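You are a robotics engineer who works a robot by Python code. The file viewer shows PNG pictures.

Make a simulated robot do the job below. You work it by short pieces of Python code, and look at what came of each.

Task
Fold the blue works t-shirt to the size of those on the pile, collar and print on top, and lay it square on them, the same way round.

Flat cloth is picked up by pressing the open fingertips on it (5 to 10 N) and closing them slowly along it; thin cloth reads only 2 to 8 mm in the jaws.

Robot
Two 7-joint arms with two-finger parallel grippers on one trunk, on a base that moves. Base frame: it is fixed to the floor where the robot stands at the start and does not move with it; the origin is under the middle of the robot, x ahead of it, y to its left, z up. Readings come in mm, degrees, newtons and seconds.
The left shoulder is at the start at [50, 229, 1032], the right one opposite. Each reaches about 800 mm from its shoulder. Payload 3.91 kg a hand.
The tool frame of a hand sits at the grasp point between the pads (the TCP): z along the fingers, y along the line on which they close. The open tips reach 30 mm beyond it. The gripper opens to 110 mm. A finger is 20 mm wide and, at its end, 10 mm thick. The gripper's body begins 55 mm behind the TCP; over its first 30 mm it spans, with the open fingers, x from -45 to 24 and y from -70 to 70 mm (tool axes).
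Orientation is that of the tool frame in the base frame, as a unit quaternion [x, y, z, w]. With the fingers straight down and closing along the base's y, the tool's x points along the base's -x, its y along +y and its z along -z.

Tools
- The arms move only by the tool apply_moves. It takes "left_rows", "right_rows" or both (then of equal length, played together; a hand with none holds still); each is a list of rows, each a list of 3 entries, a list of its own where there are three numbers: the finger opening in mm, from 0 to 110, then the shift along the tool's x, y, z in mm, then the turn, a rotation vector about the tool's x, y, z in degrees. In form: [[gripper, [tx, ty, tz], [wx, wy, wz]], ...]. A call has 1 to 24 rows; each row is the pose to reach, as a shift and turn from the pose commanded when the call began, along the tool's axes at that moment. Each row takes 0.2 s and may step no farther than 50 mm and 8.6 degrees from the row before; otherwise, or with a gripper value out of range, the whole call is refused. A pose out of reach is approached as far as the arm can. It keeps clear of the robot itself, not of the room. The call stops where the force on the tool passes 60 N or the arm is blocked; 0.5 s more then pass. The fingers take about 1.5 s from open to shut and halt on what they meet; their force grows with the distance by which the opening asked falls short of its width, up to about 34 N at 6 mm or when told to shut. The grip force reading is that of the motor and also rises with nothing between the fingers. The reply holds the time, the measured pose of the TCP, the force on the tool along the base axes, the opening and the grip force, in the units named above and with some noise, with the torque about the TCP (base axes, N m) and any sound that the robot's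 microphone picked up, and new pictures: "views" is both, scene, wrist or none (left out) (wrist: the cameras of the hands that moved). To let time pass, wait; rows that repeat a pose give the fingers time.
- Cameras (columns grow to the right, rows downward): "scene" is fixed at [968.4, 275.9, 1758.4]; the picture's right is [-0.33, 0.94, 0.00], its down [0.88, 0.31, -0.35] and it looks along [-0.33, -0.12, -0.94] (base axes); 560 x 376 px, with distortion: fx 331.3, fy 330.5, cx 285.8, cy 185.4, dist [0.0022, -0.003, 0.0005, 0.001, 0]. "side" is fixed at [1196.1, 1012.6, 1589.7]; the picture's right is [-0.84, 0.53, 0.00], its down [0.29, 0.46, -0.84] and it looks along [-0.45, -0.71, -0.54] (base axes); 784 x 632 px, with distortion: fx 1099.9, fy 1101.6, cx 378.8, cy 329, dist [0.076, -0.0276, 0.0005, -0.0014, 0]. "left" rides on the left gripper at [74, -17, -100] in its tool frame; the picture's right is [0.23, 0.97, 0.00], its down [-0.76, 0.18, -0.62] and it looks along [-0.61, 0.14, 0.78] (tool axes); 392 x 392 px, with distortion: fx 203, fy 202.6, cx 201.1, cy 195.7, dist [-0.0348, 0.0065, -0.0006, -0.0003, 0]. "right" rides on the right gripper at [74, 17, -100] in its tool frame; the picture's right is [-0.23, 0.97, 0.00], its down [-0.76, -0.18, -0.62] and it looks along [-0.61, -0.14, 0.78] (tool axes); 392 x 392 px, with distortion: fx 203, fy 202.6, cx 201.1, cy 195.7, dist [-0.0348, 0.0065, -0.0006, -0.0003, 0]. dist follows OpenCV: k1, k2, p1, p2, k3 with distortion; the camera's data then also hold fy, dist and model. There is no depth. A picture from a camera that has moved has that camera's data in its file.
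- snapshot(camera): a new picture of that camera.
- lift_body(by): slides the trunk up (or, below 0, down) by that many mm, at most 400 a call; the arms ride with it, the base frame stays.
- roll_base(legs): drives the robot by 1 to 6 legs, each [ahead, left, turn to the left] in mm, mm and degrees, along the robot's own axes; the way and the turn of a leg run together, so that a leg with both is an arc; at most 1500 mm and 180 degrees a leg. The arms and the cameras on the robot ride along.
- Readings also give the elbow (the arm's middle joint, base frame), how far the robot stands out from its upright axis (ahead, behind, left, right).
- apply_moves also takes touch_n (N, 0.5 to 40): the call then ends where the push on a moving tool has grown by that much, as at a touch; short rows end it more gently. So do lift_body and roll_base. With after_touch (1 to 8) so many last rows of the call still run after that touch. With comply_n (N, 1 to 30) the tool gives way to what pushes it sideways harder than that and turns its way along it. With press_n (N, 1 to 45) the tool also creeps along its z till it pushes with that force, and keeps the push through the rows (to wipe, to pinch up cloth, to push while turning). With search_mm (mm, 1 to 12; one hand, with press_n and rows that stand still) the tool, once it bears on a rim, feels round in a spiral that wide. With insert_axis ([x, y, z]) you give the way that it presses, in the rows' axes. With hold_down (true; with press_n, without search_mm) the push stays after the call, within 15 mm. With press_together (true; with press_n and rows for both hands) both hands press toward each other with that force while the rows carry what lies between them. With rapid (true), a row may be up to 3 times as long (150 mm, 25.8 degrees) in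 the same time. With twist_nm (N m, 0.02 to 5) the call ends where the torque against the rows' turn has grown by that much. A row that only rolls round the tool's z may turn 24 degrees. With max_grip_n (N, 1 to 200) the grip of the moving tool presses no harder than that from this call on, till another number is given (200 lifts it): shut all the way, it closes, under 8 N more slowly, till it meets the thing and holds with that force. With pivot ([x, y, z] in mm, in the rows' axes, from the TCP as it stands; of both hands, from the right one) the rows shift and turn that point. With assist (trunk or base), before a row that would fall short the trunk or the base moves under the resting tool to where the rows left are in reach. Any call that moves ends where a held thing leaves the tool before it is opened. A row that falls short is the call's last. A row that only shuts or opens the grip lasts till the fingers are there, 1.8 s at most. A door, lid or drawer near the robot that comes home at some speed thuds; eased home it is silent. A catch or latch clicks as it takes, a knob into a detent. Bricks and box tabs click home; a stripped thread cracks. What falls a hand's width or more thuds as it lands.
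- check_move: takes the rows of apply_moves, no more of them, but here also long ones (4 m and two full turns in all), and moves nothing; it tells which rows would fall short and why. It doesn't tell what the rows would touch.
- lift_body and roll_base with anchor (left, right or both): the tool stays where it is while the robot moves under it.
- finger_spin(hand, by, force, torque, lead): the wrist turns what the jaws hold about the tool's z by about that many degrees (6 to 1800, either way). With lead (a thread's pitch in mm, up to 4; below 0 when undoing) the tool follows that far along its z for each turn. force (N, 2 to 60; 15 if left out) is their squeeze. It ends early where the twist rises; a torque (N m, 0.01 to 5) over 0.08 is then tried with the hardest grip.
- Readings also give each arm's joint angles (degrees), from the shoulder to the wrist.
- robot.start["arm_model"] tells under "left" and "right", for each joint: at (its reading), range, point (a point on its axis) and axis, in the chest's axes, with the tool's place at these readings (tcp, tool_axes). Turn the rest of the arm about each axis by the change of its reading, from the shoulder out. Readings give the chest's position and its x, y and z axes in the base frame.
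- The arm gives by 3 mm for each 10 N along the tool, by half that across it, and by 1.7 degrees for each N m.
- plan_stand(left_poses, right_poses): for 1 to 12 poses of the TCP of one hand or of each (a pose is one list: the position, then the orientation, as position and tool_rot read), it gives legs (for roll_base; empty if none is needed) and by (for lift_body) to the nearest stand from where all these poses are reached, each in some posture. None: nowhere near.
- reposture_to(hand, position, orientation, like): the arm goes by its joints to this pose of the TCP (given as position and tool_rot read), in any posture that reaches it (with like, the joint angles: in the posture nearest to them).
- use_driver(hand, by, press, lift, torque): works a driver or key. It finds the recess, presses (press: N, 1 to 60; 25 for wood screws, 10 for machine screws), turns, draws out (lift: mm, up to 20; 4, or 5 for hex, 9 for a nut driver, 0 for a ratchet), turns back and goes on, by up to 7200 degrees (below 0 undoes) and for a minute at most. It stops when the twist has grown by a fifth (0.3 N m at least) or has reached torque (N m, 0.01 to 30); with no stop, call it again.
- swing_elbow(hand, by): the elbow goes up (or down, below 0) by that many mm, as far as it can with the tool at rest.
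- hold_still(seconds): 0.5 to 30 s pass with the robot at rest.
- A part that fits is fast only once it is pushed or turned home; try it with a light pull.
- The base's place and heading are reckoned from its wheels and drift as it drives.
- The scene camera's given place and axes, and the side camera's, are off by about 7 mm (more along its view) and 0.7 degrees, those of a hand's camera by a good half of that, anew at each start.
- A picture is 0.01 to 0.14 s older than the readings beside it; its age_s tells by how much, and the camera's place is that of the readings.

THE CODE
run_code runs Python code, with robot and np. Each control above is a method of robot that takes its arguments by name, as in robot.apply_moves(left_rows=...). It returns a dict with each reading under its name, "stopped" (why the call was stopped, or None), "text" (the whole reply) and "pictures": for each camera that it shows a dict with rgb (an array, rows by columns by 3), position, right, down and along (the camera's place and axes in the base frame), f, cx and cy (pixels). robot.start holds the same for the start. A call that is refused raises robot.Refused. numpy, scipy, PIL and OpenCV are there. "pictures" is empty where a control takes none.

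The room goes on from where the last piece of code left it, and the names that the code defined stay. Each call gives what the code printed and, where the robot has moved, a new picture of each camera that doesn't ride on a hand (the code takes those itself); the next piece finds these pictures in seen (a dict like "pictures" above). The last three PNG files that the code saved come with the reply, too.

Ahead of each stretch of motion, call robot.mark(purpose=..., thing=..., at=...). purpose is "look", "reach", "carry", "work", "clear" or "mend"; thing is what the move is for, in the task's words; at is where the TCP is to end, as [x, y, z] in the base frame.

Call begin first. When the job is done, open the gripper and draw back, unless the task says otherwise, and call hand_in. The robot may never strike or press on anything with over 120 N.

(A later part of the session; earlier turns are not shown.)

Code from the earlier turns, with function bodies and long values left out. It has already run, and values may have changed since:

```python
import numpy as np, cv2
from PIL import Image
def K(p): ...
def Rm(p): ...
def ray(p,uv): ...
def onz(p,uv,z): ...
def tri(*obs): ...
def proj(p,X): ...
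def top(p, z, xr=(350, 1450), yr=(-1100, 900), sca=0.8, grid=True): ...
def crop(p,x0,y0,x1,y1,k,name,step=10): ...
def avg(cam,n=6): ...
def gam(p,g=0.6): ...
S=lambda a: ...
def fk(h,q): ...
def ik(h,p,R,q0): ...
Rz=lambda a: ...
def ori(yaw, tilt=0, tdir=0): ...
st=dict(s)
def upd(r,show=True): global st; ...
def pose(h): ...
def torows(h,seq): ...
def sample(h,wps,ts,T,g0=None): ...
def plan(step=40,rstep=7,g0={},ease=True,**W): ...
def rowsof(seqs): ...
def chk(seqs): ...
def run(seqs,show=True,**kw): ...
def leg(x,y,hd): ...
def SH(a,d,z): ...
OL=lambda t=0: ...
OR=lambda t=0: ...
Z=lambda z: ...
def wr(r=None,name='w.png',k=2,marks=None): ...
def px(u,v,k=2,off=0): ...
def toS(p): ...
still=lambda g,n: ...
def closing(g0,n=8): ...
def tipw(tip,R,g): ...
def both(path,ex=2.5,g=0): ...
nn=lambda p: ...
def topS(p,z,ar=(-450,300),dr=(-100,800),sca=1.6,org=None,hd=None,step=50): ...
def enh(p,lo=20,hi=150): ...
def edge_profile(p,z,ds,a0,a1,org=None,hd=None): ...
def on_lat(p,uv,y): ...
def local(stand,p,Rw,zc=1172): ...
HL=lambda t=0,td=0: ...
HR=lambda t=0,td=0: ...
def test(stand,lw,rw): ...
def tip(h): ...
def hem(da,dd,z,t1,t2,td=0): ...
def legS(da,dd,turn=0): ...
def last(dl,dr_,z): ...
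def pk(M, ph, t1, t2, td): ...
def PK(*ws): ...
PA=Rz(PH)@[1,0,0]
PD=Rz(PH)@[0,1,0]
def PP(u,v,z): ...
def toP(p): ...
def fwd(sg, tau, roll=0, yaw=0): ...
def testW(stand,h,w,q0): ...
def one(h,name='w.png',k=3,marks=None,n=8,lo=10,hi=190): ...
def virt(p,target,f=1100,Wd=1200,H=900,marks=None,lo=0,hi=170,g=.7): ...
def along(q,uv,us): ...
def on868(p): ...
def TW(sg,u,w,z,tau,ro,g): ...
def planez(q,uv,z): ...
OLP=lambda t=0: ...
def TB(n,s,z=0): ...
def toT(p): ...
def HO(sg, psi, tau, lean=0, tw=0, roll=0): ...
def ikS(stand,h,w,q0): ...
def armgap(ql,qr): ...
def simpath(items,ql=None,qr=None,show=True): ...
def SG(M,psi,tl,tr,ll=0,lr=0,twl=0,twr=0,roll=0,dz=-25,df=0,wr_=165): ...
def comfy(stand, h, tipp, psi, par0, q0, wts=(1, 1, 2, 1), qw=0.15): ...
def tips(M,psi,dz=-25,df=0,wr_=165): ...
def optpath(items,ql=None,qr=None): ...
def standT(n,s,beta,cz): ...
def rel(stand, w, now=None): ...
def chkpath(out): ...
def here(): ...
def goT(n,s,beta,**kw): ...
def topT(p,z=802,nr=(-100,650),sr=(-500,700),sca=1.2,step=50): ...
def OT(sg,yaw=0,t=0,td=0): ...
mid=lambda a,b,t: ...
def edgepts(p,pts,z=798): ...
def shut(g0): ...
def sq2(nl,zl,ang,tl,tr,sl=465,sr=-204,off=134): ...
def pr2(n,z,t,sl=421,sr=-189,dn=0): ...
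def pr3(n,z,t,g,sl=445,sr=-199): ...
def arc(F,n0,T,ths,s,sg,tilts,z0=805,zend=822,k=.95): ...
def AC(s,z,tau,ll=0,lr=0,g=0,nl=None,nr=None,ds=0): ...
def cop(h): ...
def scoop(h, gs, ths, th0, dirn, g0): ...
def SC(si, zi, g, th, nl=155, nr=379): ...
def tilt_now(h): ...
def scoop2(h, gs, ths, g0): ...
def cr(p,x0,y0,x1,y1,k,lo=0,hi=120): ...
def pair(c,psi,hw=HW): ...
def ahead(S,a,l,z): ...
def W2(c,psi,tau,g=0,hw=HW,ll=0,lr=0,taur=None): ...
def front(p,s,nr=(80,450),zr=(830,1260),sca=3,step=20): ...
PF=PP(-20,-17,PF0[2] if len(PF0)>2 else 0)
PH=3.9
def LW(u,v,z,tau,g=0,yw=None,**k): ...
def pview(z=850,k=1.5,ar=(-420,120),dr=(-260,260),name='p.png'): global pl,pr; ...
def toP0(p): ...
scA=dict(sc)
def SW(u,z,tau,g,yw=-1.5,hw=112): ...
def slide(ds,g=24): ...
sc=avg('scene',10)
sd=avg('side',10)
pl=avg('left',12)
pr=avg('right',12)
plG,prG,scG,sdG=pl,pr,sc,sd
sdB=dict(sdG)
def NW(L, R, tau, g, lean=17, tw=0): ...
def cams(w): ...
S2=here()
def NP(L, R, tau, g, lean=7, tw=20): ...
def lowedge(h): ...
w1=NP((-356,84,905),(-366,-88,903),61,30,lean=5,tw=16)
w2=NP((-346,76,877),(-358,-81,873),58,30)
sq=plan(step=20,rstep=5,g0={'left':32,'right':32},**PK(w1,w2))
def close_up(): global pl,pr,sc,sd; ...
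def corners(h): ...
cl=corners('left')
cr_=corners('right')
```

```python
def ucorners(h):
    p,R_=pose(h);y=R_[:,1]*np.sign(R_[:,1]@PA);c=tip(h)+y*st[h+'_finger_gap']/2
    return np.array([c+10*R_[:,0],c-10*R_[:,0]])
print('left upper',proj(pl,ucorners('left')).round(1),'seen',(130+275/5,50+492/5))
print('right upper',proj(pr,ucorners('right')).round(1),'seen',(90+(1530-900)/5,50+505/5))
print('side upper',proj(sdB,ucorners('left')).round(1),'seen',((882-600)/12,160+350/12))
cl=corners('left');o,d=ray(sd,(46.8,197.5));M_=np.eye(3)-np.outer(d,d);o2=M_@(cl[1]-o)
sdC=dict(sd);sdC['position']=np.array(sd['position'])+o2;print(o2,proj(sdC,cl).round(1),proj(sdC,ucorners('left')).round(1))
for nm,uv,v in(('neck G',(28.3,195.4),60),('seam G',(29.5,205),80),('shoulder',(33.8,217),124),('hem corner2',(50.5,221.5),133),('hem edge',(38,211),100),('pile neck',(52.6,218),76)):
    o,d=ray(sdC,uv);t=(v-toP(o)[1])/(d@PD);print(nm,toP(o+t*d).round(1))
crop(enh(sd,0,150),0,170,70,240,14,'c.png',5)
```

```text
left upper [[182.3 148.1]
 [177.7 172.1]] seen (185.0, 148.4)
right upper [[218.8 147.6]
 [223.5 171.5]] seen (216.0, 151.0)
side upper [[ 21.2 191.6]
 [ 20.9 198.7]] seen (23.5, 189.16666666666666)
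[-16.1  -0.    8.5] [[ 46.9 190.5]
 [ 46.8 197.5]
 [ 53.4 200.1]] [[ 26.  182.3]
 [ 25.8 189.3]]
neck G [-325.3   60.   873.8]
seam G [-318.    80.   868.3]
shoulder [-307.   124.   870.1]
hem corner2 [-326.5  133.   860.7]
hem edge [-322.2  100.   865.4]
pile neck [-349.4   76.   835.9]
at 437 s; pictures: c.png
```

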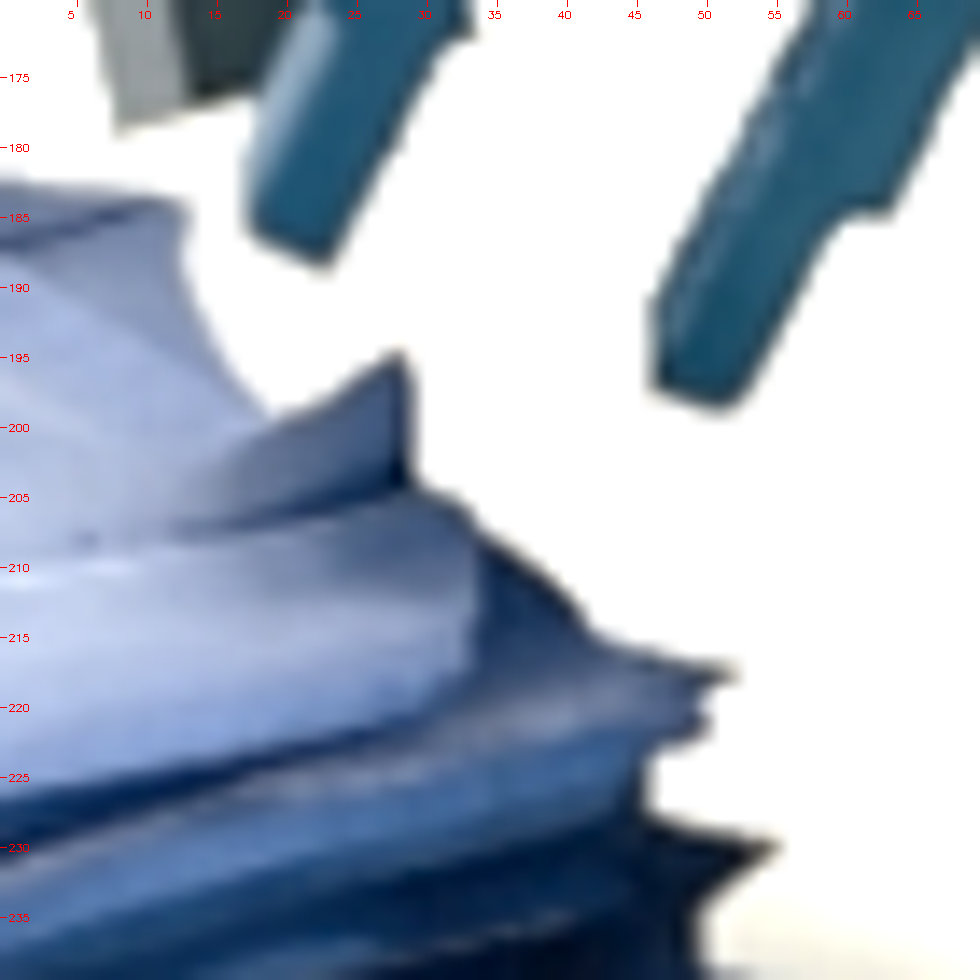

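```python
P_=[PP(-299.2+13,120.4,867.9),PP(-299.2+23,120.4,868.4),PP(-299.2-13,120.4,866.5),PP(-299.2-23,120.4,866)]
print('C',proj(sdC,P_).round(1));print('B',proj(sdB,P_).round(1));print('seen far',((733-650)/5,110+570/5),((695-650)/5,110+572/5),'near',((820-650)/5,110+548/5),((850-650)/5,110+548/5))
# directions in the side picture for 10 mm of u, v, z
b=PP(-330,70,875)
for nm,d in(('u',PA),('v',PD),('z',np.array([0,0,1.]))): print(nm,(proj(sdC,b+10*d)-proj(sdC,b)).round(1))
# left camera shifted on the fingertips
def shifted(p,dpx,dist=140):
    q=dict(p);q['position']=np.array(p['position'])-(np.array(p['right'])*dpx[0]+np.array(p['down'])*dpx[1])*dist/p['f'];return q
plC=shifted(pl,(4.5,1.3));prC=shifted(pr,(-3.1,3))
for nm,a,b in(('neck G',(204.5,143),(28.3,195.2)),('seam G',(198,175),(29.3,204.5)),('hem corner',(215,228),(50.5,221.5)),('pile neck',(249,163),(52.6,218))):
    x,e=tri((plC,a),(sdC,b));print(nm,toP(x).round(1),np.round(e,1))
```

```text
C [[ 19.  221.3]
 [ 12.  222.9]
 [ 36.8 217.3]
 [ 43.6 215.8]]
B [[ 13.9 231. ]
 [  7.  232.6]
 [ 31.8 226.9]
 [ 38.6 225.3]]
seen far (16.6, 224.0) (9.0, 224.4) near (34.0, 219.6) (40.0, 219.6)
u [[-6.6  1.8]]
v [[2.7 2.4]]
z [[-1.2 -6.2]]
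neck G [-327.3   56.7  872. ] [0.9 0.9]
seam G [-317.7   83.6  870.3] [1. 1.]
hem corner [-326.4  137.6  862.5] [1.4 1.4]
pile neck [-350.5   79.1  836.7] [2.1 2.1]
at 437 s; pictures: none, as the robot has not moved
```

```python
ws=[NP((-341,75,869),(-355,-80,868.5),58,30),NP((-334,73,866.5),(-349,-79,867),58,30),NP((-326,71,866),(-343,-78,867),58,30),NP((-319,69,866),(-337,-77,867),58,30)]
sq=PK(*ws)
robot.mark(purpose='reach',thing='collar of the folded blue t-shirt',at=[float(x) for x in sq['right'][-1][0]])
r=run(sq,views='none')
print(lowedge('left'),lowedge('right'))
close_up()
```

```text
t 438.1 stopped None base [421.0, -572.2, 2.9] chest [421.0, -572.1, 1232.4]
  left [826.2, -508.8, 899.1] F [0.1, 0.0, 0.4] gap 31.7 0.0 q [76.8, 32.2, -111.3, 118.1, -147.6, 58.4, -4.7]
  right [820.2, -663.7, 900.2] F [0.1, 0.8, -0.8] gap 29.7 0.1 q [84.6, 44.7, -122.3, 125.2, -151.6, 48.6, -4.7]
[-319.7   68.8  865.4] [-336.3  -76.4  867.1]
at 438 s; pictures: scene, side, w.png, q.png
```

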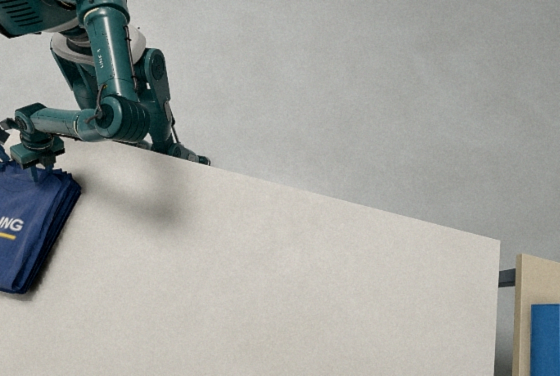

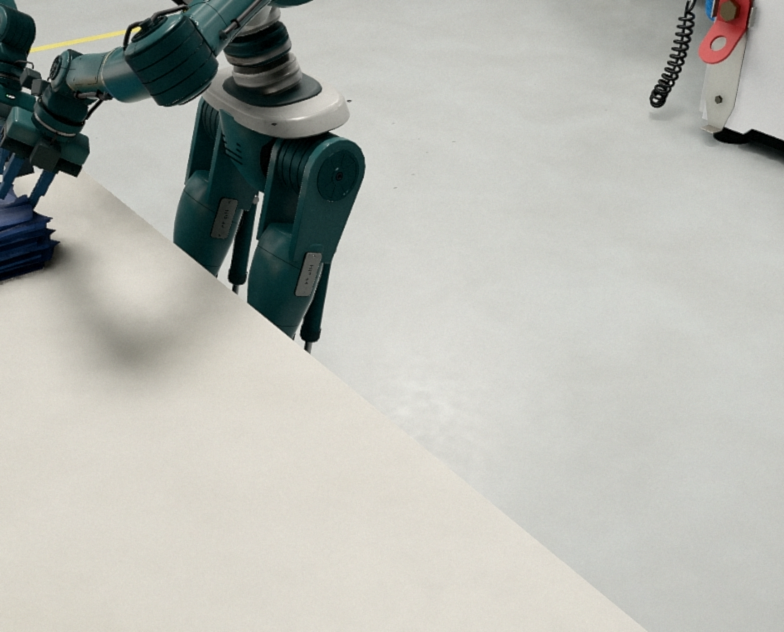

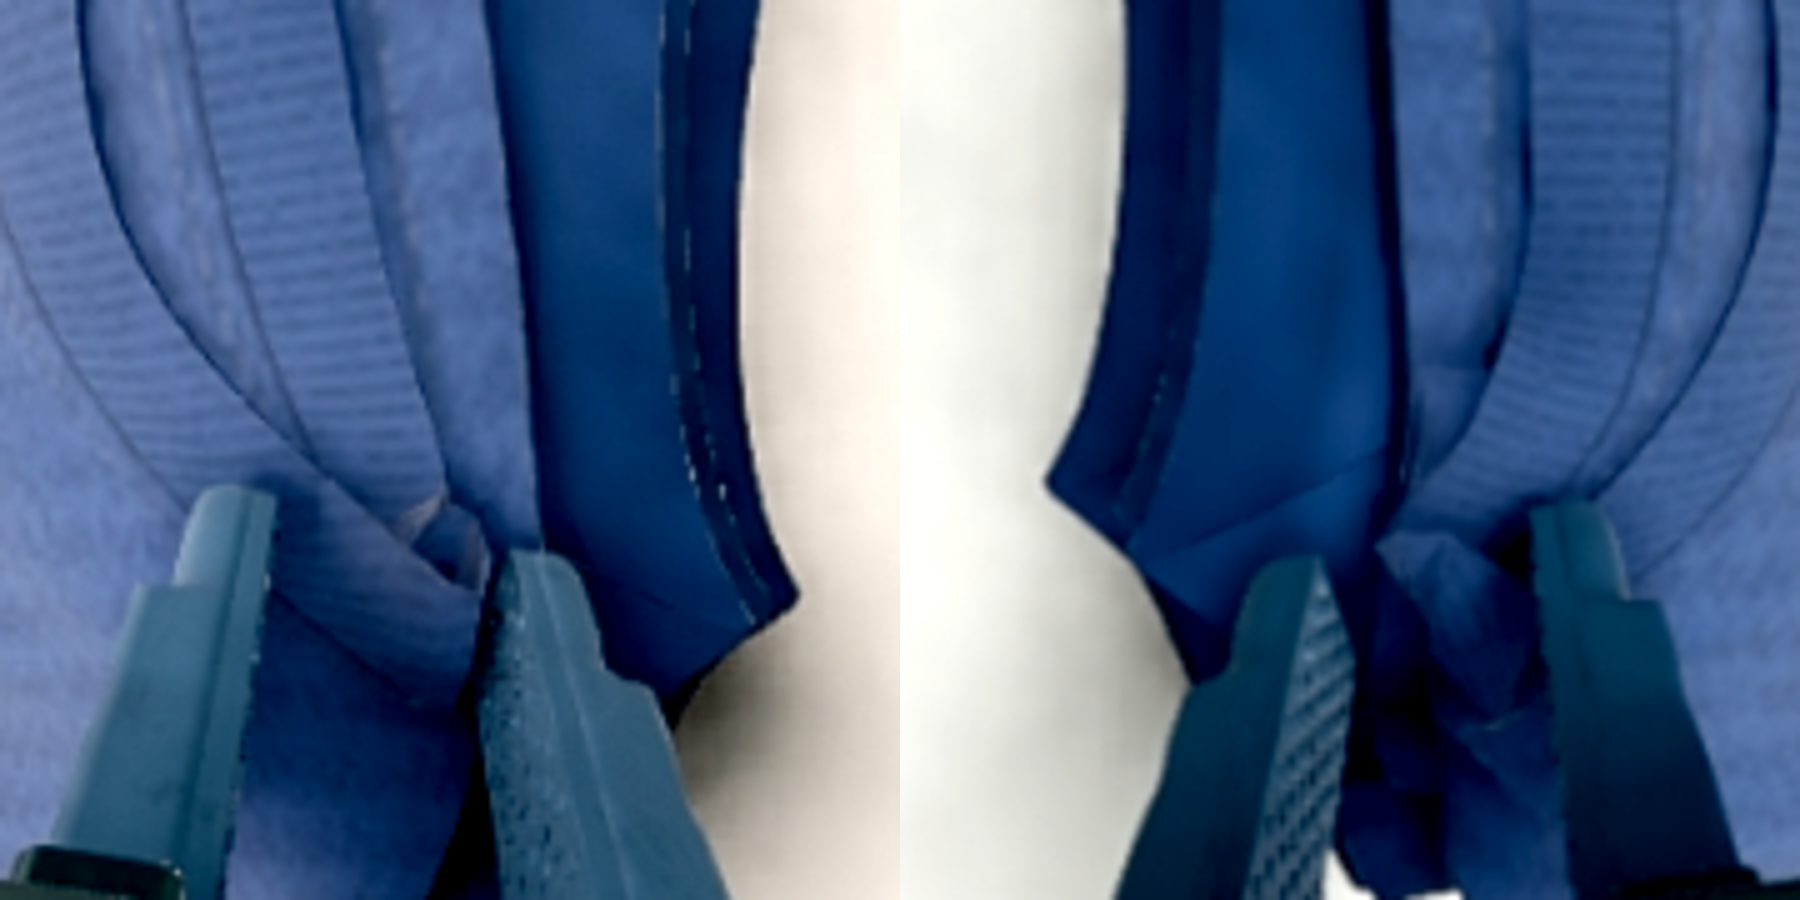

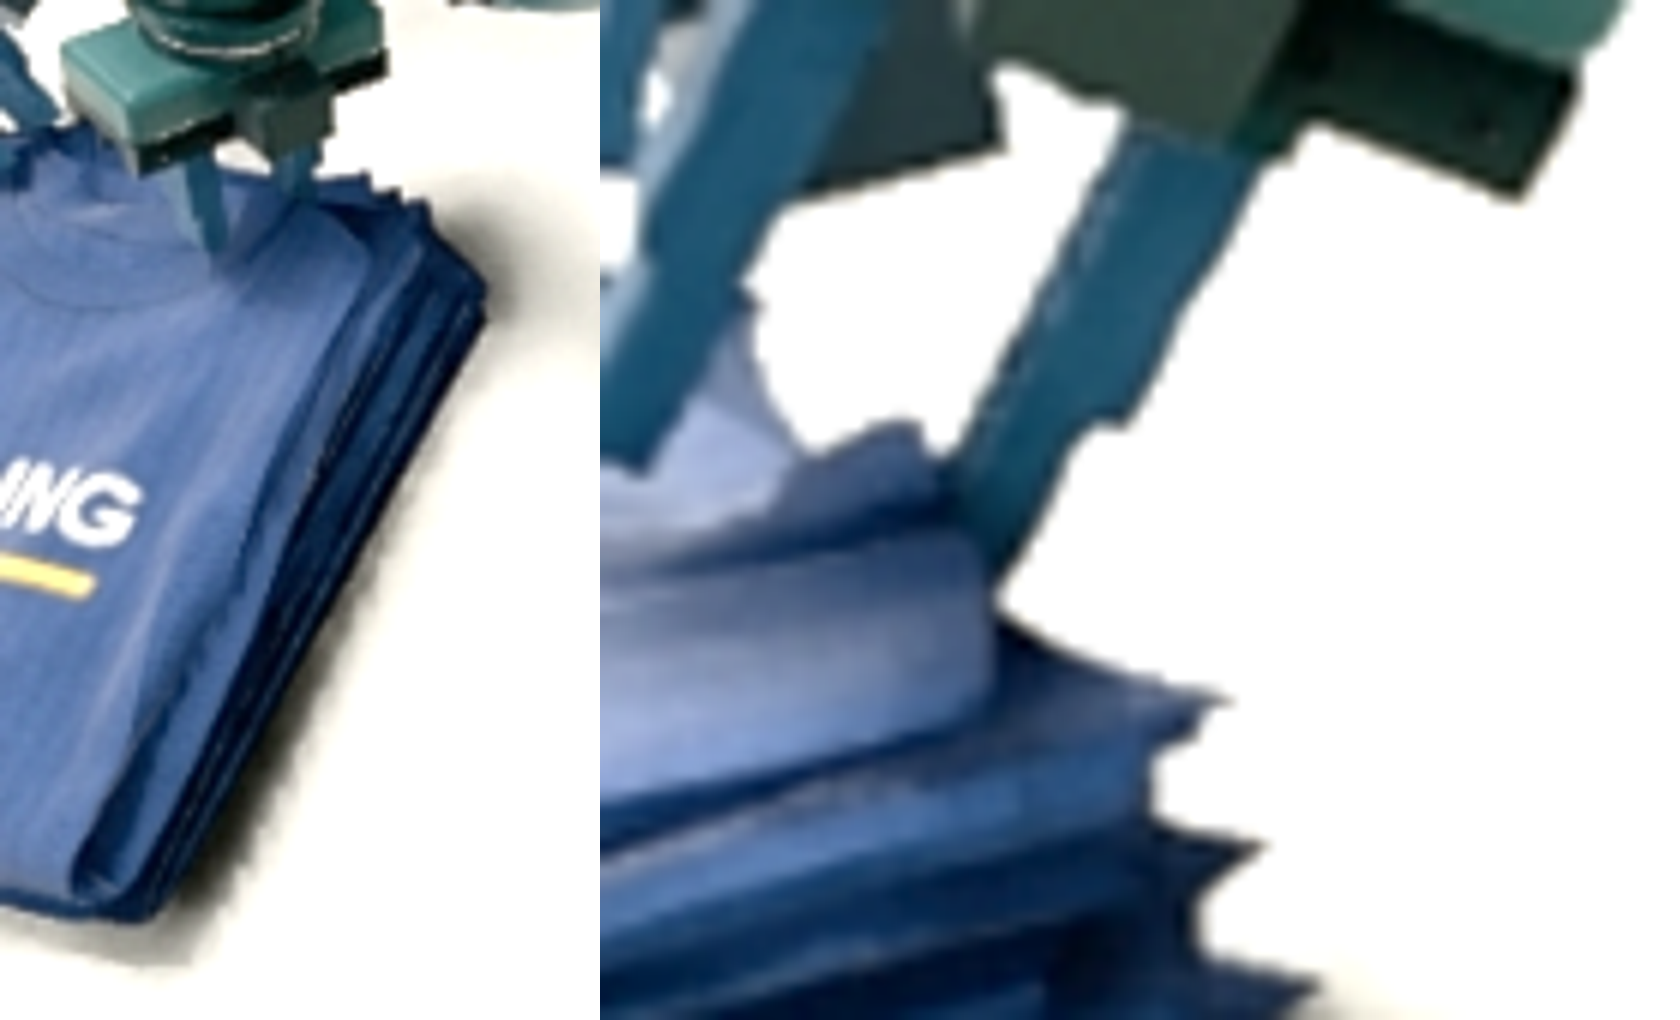

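```python
ws=[NP((-318,69,866),(-336,-77,867),58,25),NP((-317,68.5,866),(-335,-77,867),58,19),NP((-316,68,866),(-334,-76.5,867),58,13),NP((-315,68,866),(-333,-76,867),58,7),NP((-314,68,866.5),(-332,-76,867.5),58,0),NP((-314,68,866.5),(-332,-76,867.5),58,0),NP((-314,68,866.5),(-332,-76,867.5),58,0)]
sq=PK(*ws)
robot.mark(purpose='reach',thing='collar of the folded blue t-shirt',at=[float(x) for x in sq['right'][-1][0]])
r=run(sq,views='none')
ws=[NP((-316,68,870),(-333,-76,871),58,0),NP((-320,68,876),(-337,-76,877),58,0),NP((-326,68,881),(-342,-76,882),58,0),NP((-330,68,883),(-345,-76,884),58,0)]
sq=PK(*ws)
robot.mark(purpose='work',thing='collar of the folded blue t-shirt',at=[float(x) for x in sq['right'][-1][0]])
r=run(sq,views='none')
print(lowedge('left'),lowedge('right'))
close_up()
```

```text
t 439.5 stopped None base [421.0, -572.2, 2.9] chest [421.1, -572.0, 1232.5]
  left [819.5, -504.8, 892.0] F [1.5, -0.4, 2.4] gap 4.1 7.8 q [75.1, 33.3, -111.7, 119.0, -150.6, 58.2, -3.7]
  right [814.0, -667.0, 895.1] F [2.2, 1.7, 3.7] gap 3.2 34.2 q [82.9, 45.5, -122.4, 126.0, -154.8, 49.5, -3.9]
t 440.8 stopped None base [421.0, -572.2, 2.9] chest [421.2, -572.0, 1233.2]
  left [802.9, -506.5, 908.4] F [0.7, -0.2, 0.4] gap 3.8 4.8 q [77.1, 33.3, -111.7, 123.2, -148.6, 61.8, -1.8]
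  right [798.8, -669.5, 907.1] F [0.6, 0.8, -1.1] gap 3.1 33.9 q [84.3, 46.6, -122.3, 129.8, -152.5, 52.1, -3.8]
[-331.8   68.7  882. ] [-347.7  -77.2  880.9]
at 441 s; pictures: scene, side, w.png, q.png
```

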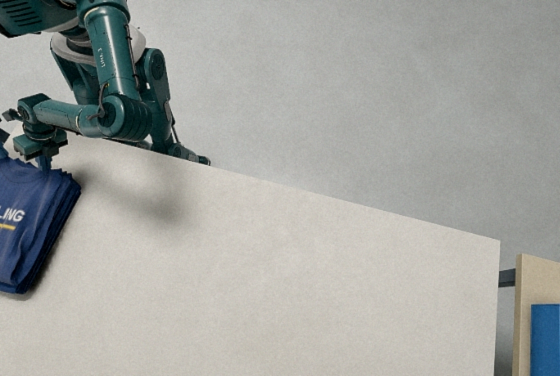

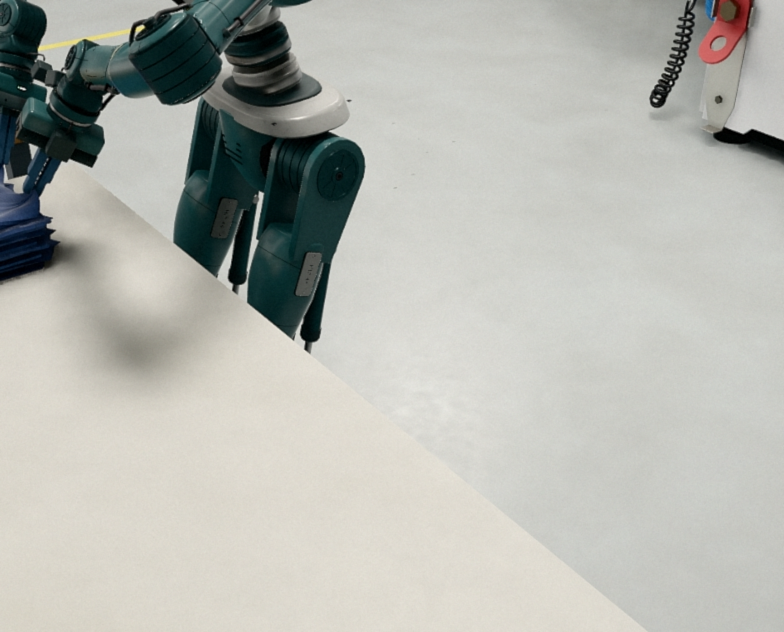

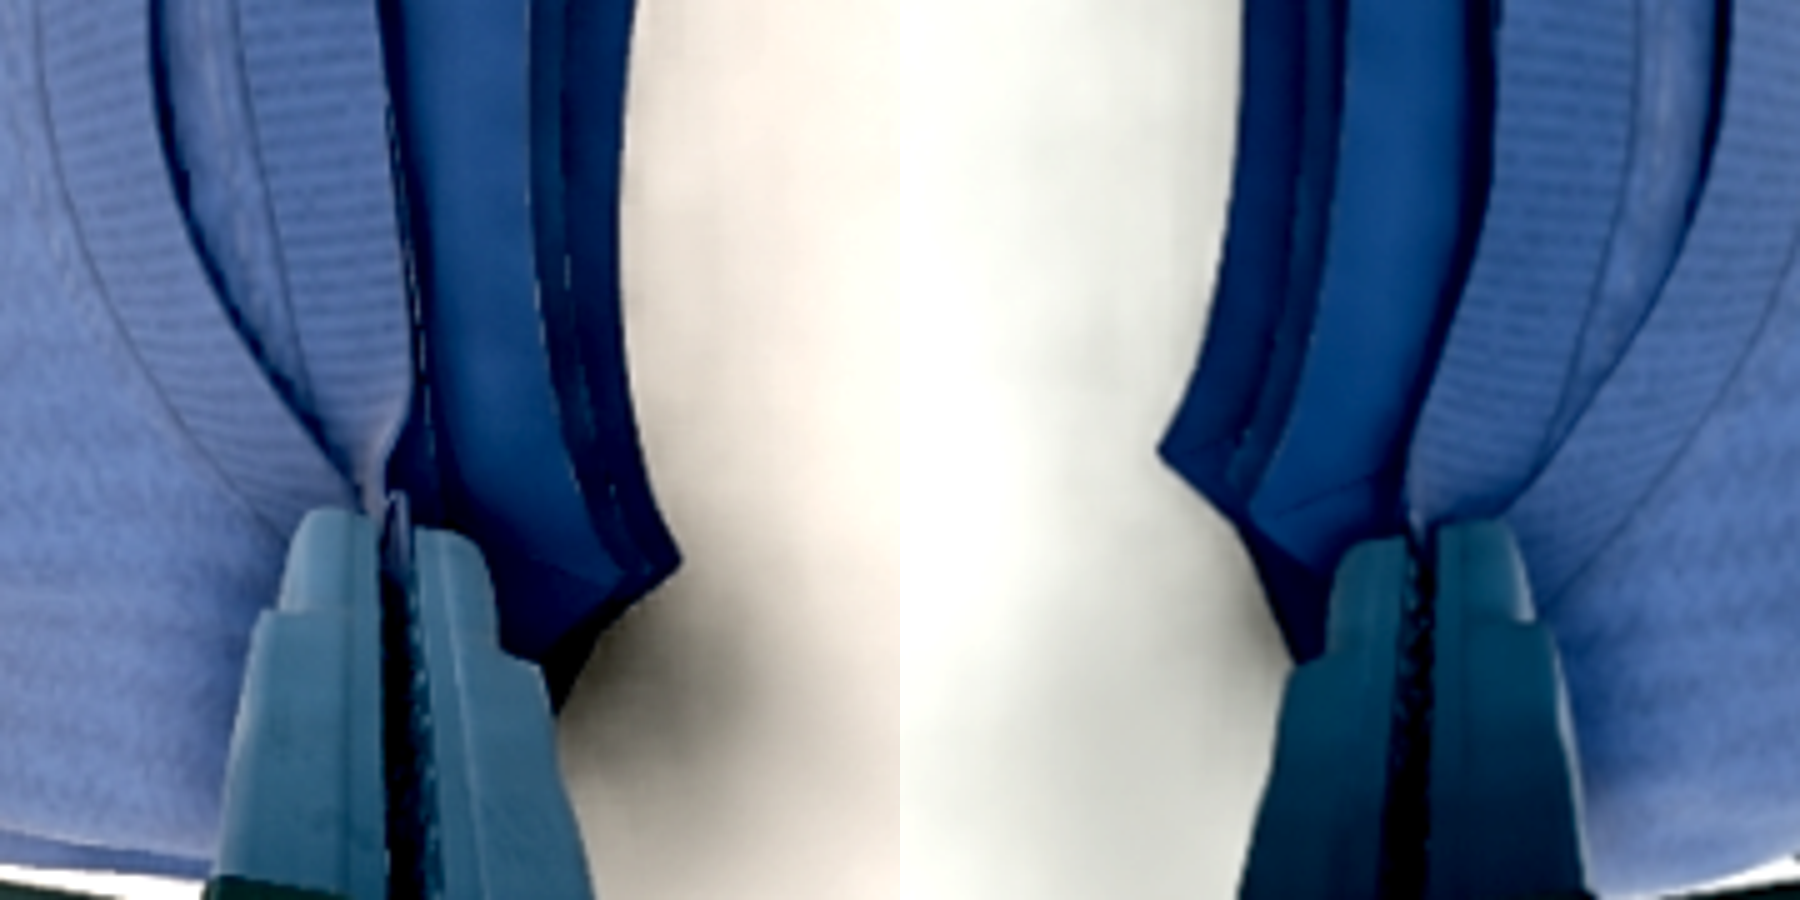

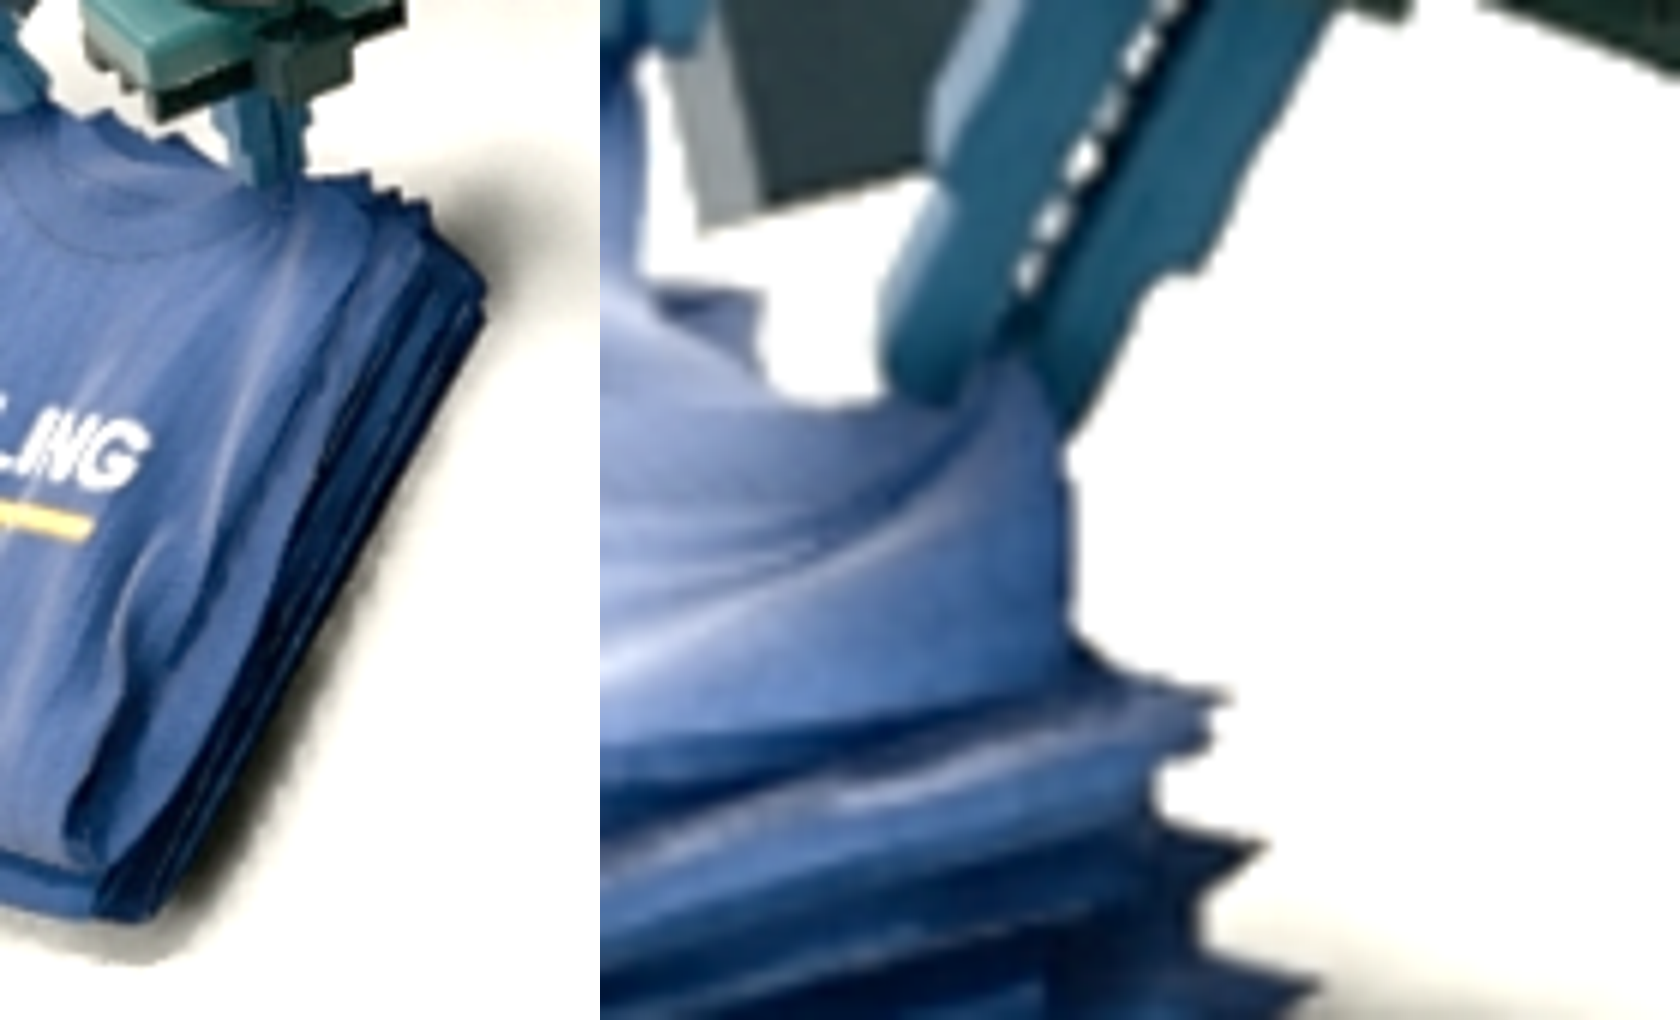

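```python
def scr(p,z,k=2.4):
    q=dict(p,position=scA['position']);return topS(enh(q,0,170),z,(-420,40),(-60,200),k,PF,PH,20)
Image.fromarray(np.hstack([scr(scG,880),scr(sc,880)])).save('q.png')
W_=wr()
pview(880,2.0,(-420,20),(-200,200))
```

```text
at 441 s; pictures: q.png, w.png, p.png
```

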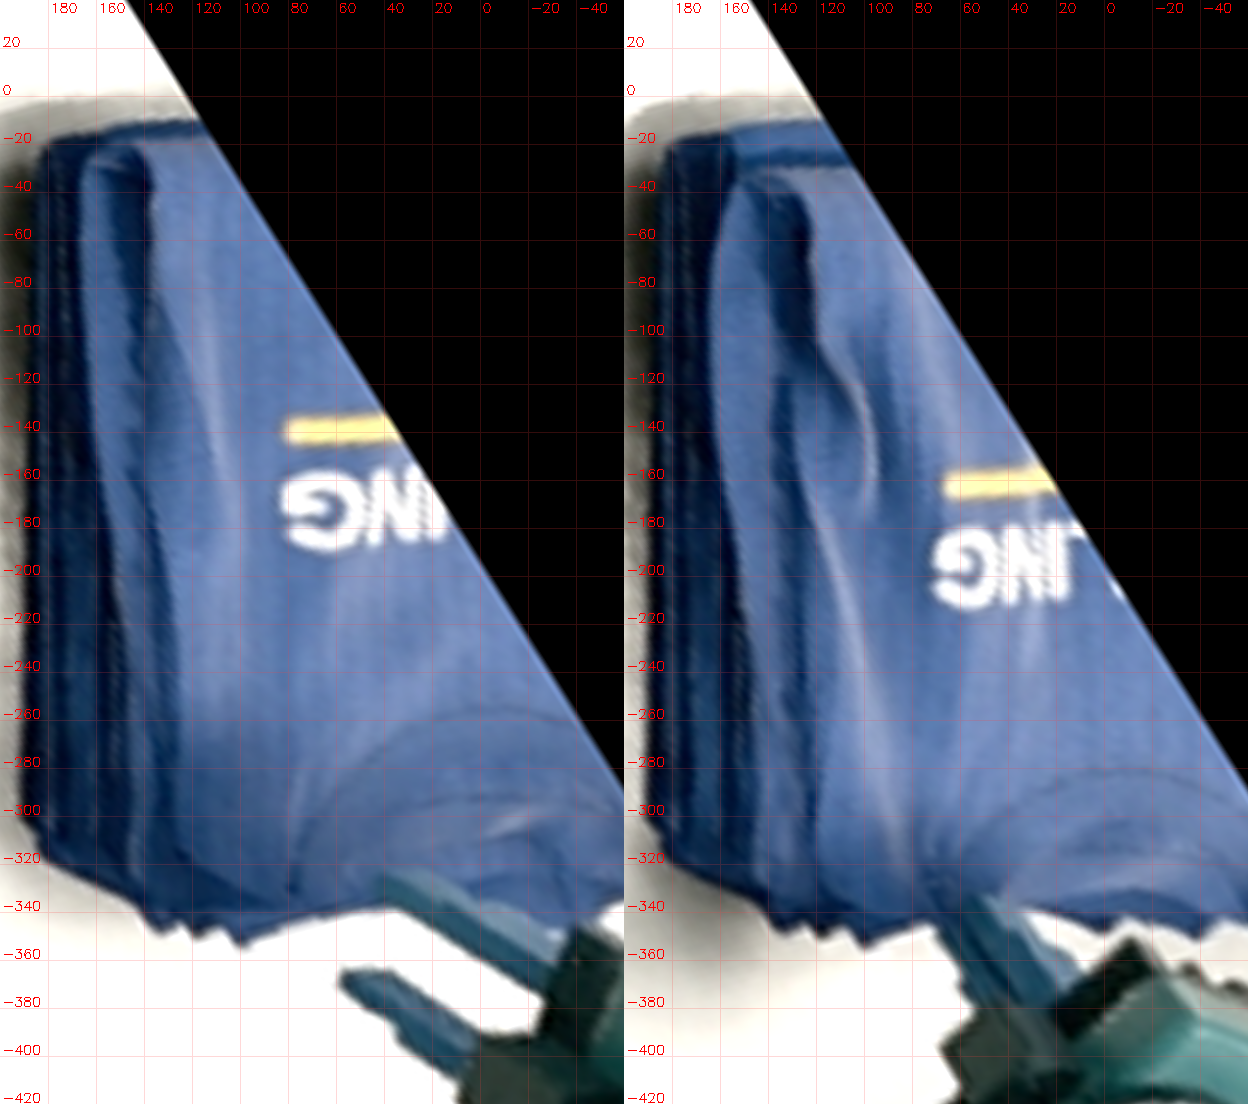

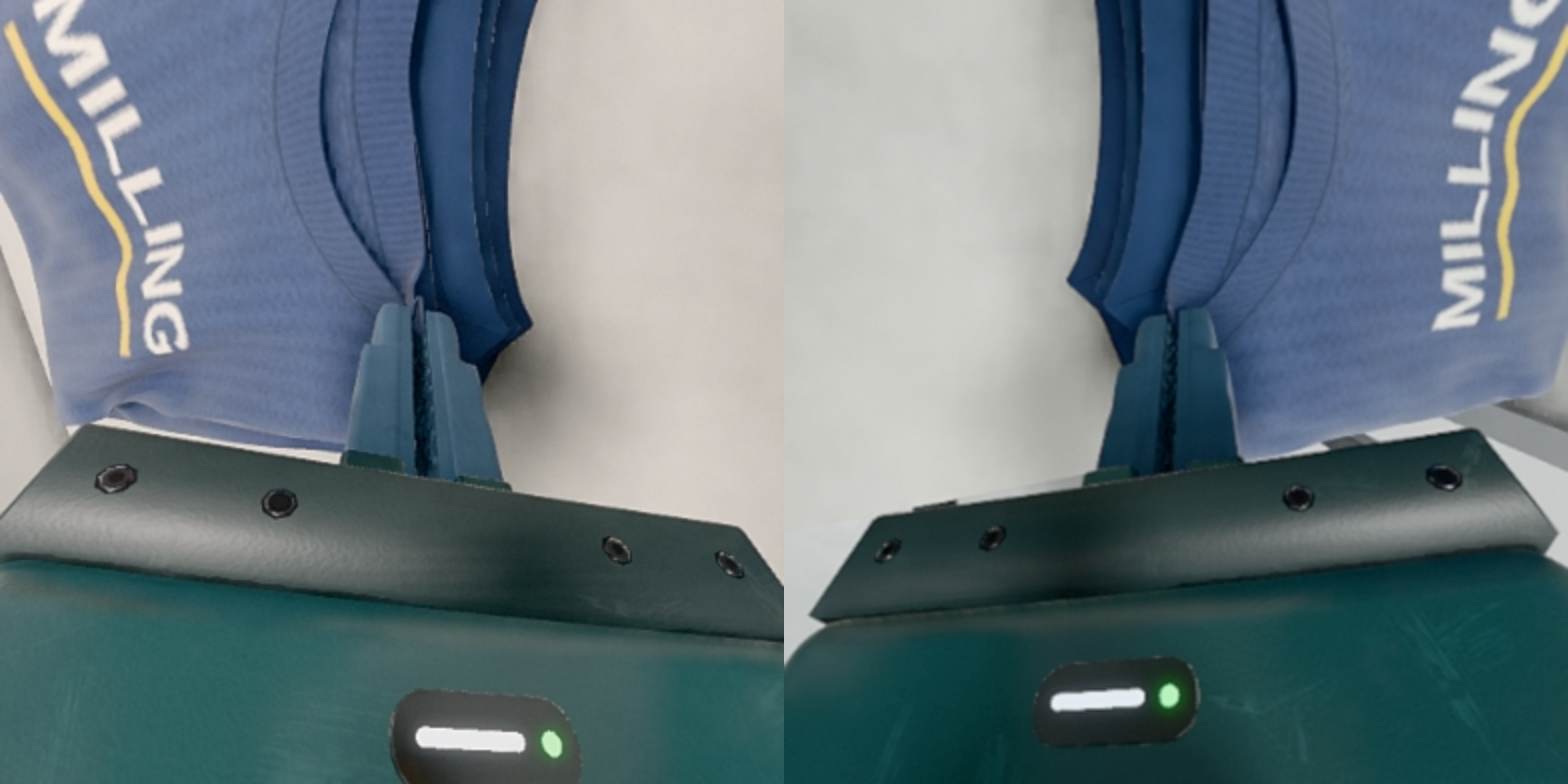

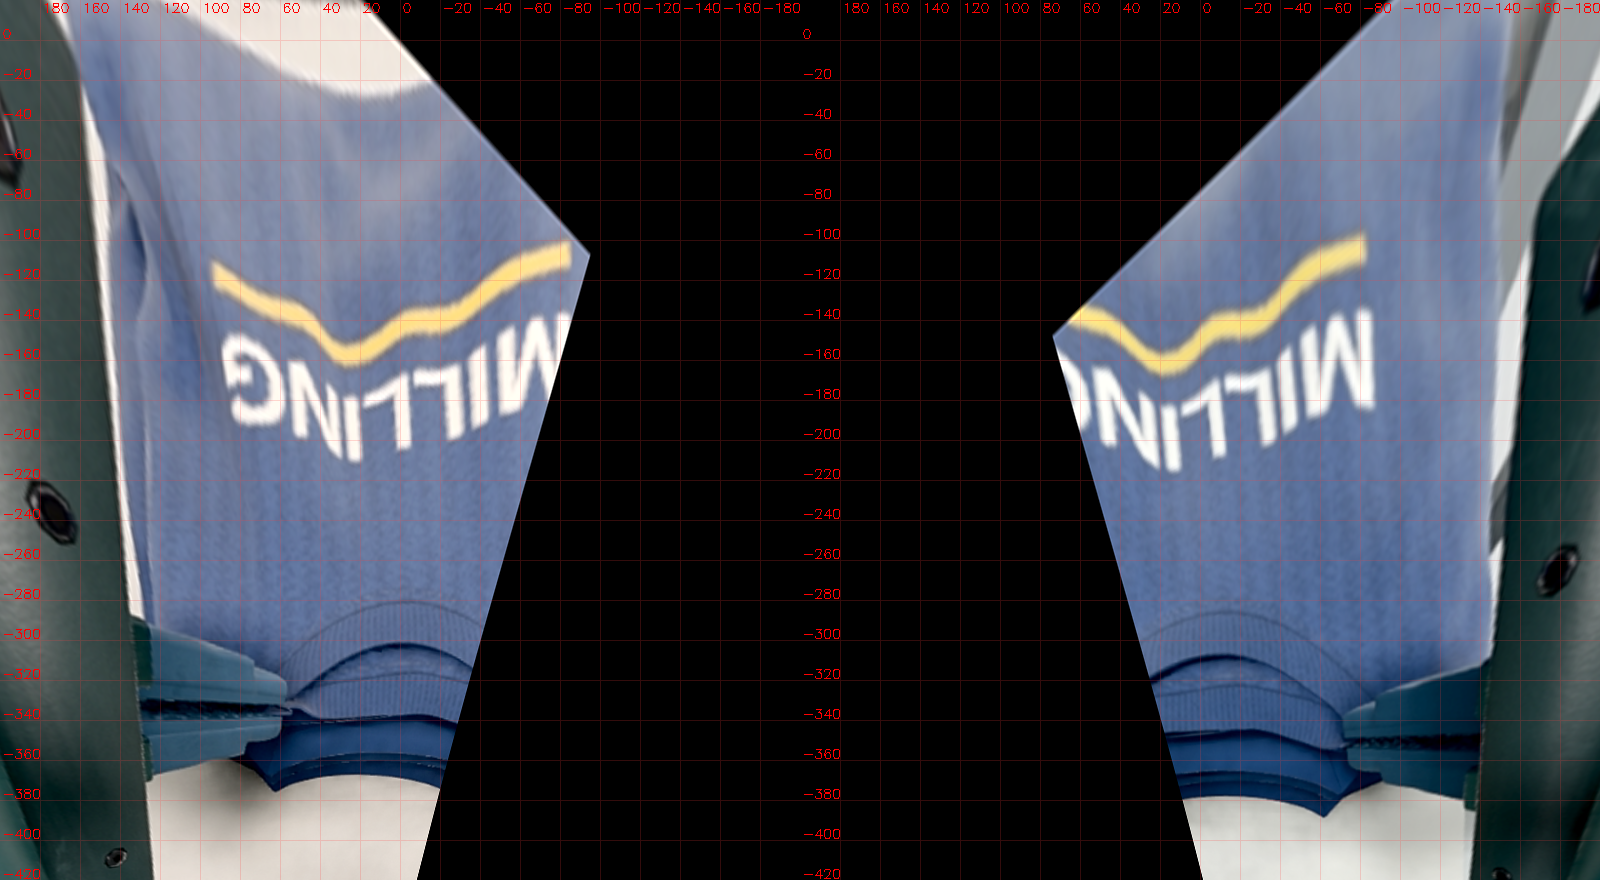

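```python
ws=[NP((-331,69,892),(-345,-77,893),59,0),NP((-333,70,904),(-346,-78,905),60,0),NP((-336,71,916),(-348,-79,917),61,0),NP((-341,72,926),(-352,-80,927),62,0),NP((-346,72,931),(-356,-80,932),63,0)]
sq=PK(*ws)
robot.mark(purpose='work',thing='collar of the folded blue t-shirt',at=[float(x) for x in sq['right'][-1][0]])
r=run(sq,views='none')
print(lowedge('left'),lowedge('right'))
sc1=sc;sc=avg('scene',8);sd=avg('side',8)
Image.fromarray(np.hstack([scr(sc,880),cv2.resize(cr(sd,0,130,90,270,8,0,150),(710,1104))])).save('q.png')
W_=wr()
```

```text
t 442.3 stopped None base [421.0, -572.2, 2.9] chest [421.3, -572.1, 1233.2]
  left [789.4, -504.5, 956.9] F [0.7, -0.3, 0.2] gap 3.6 4.8 q [83.9, 34.7, -107.8, 128.7, -134.7, 65.6, -5.1]
  right [791.3, -673.0, 958.3] F [0.1, 0.8, -1.2] gap 3.1 33.7 q [94.4, 48.8, -120.5, 134.8, -134.8, 53.9, -10.8]
[-347.    72.3  929.6] [-357.6  -80.5  931.1]
at 443 s; pictures: scene, side, q.png, w.png
```

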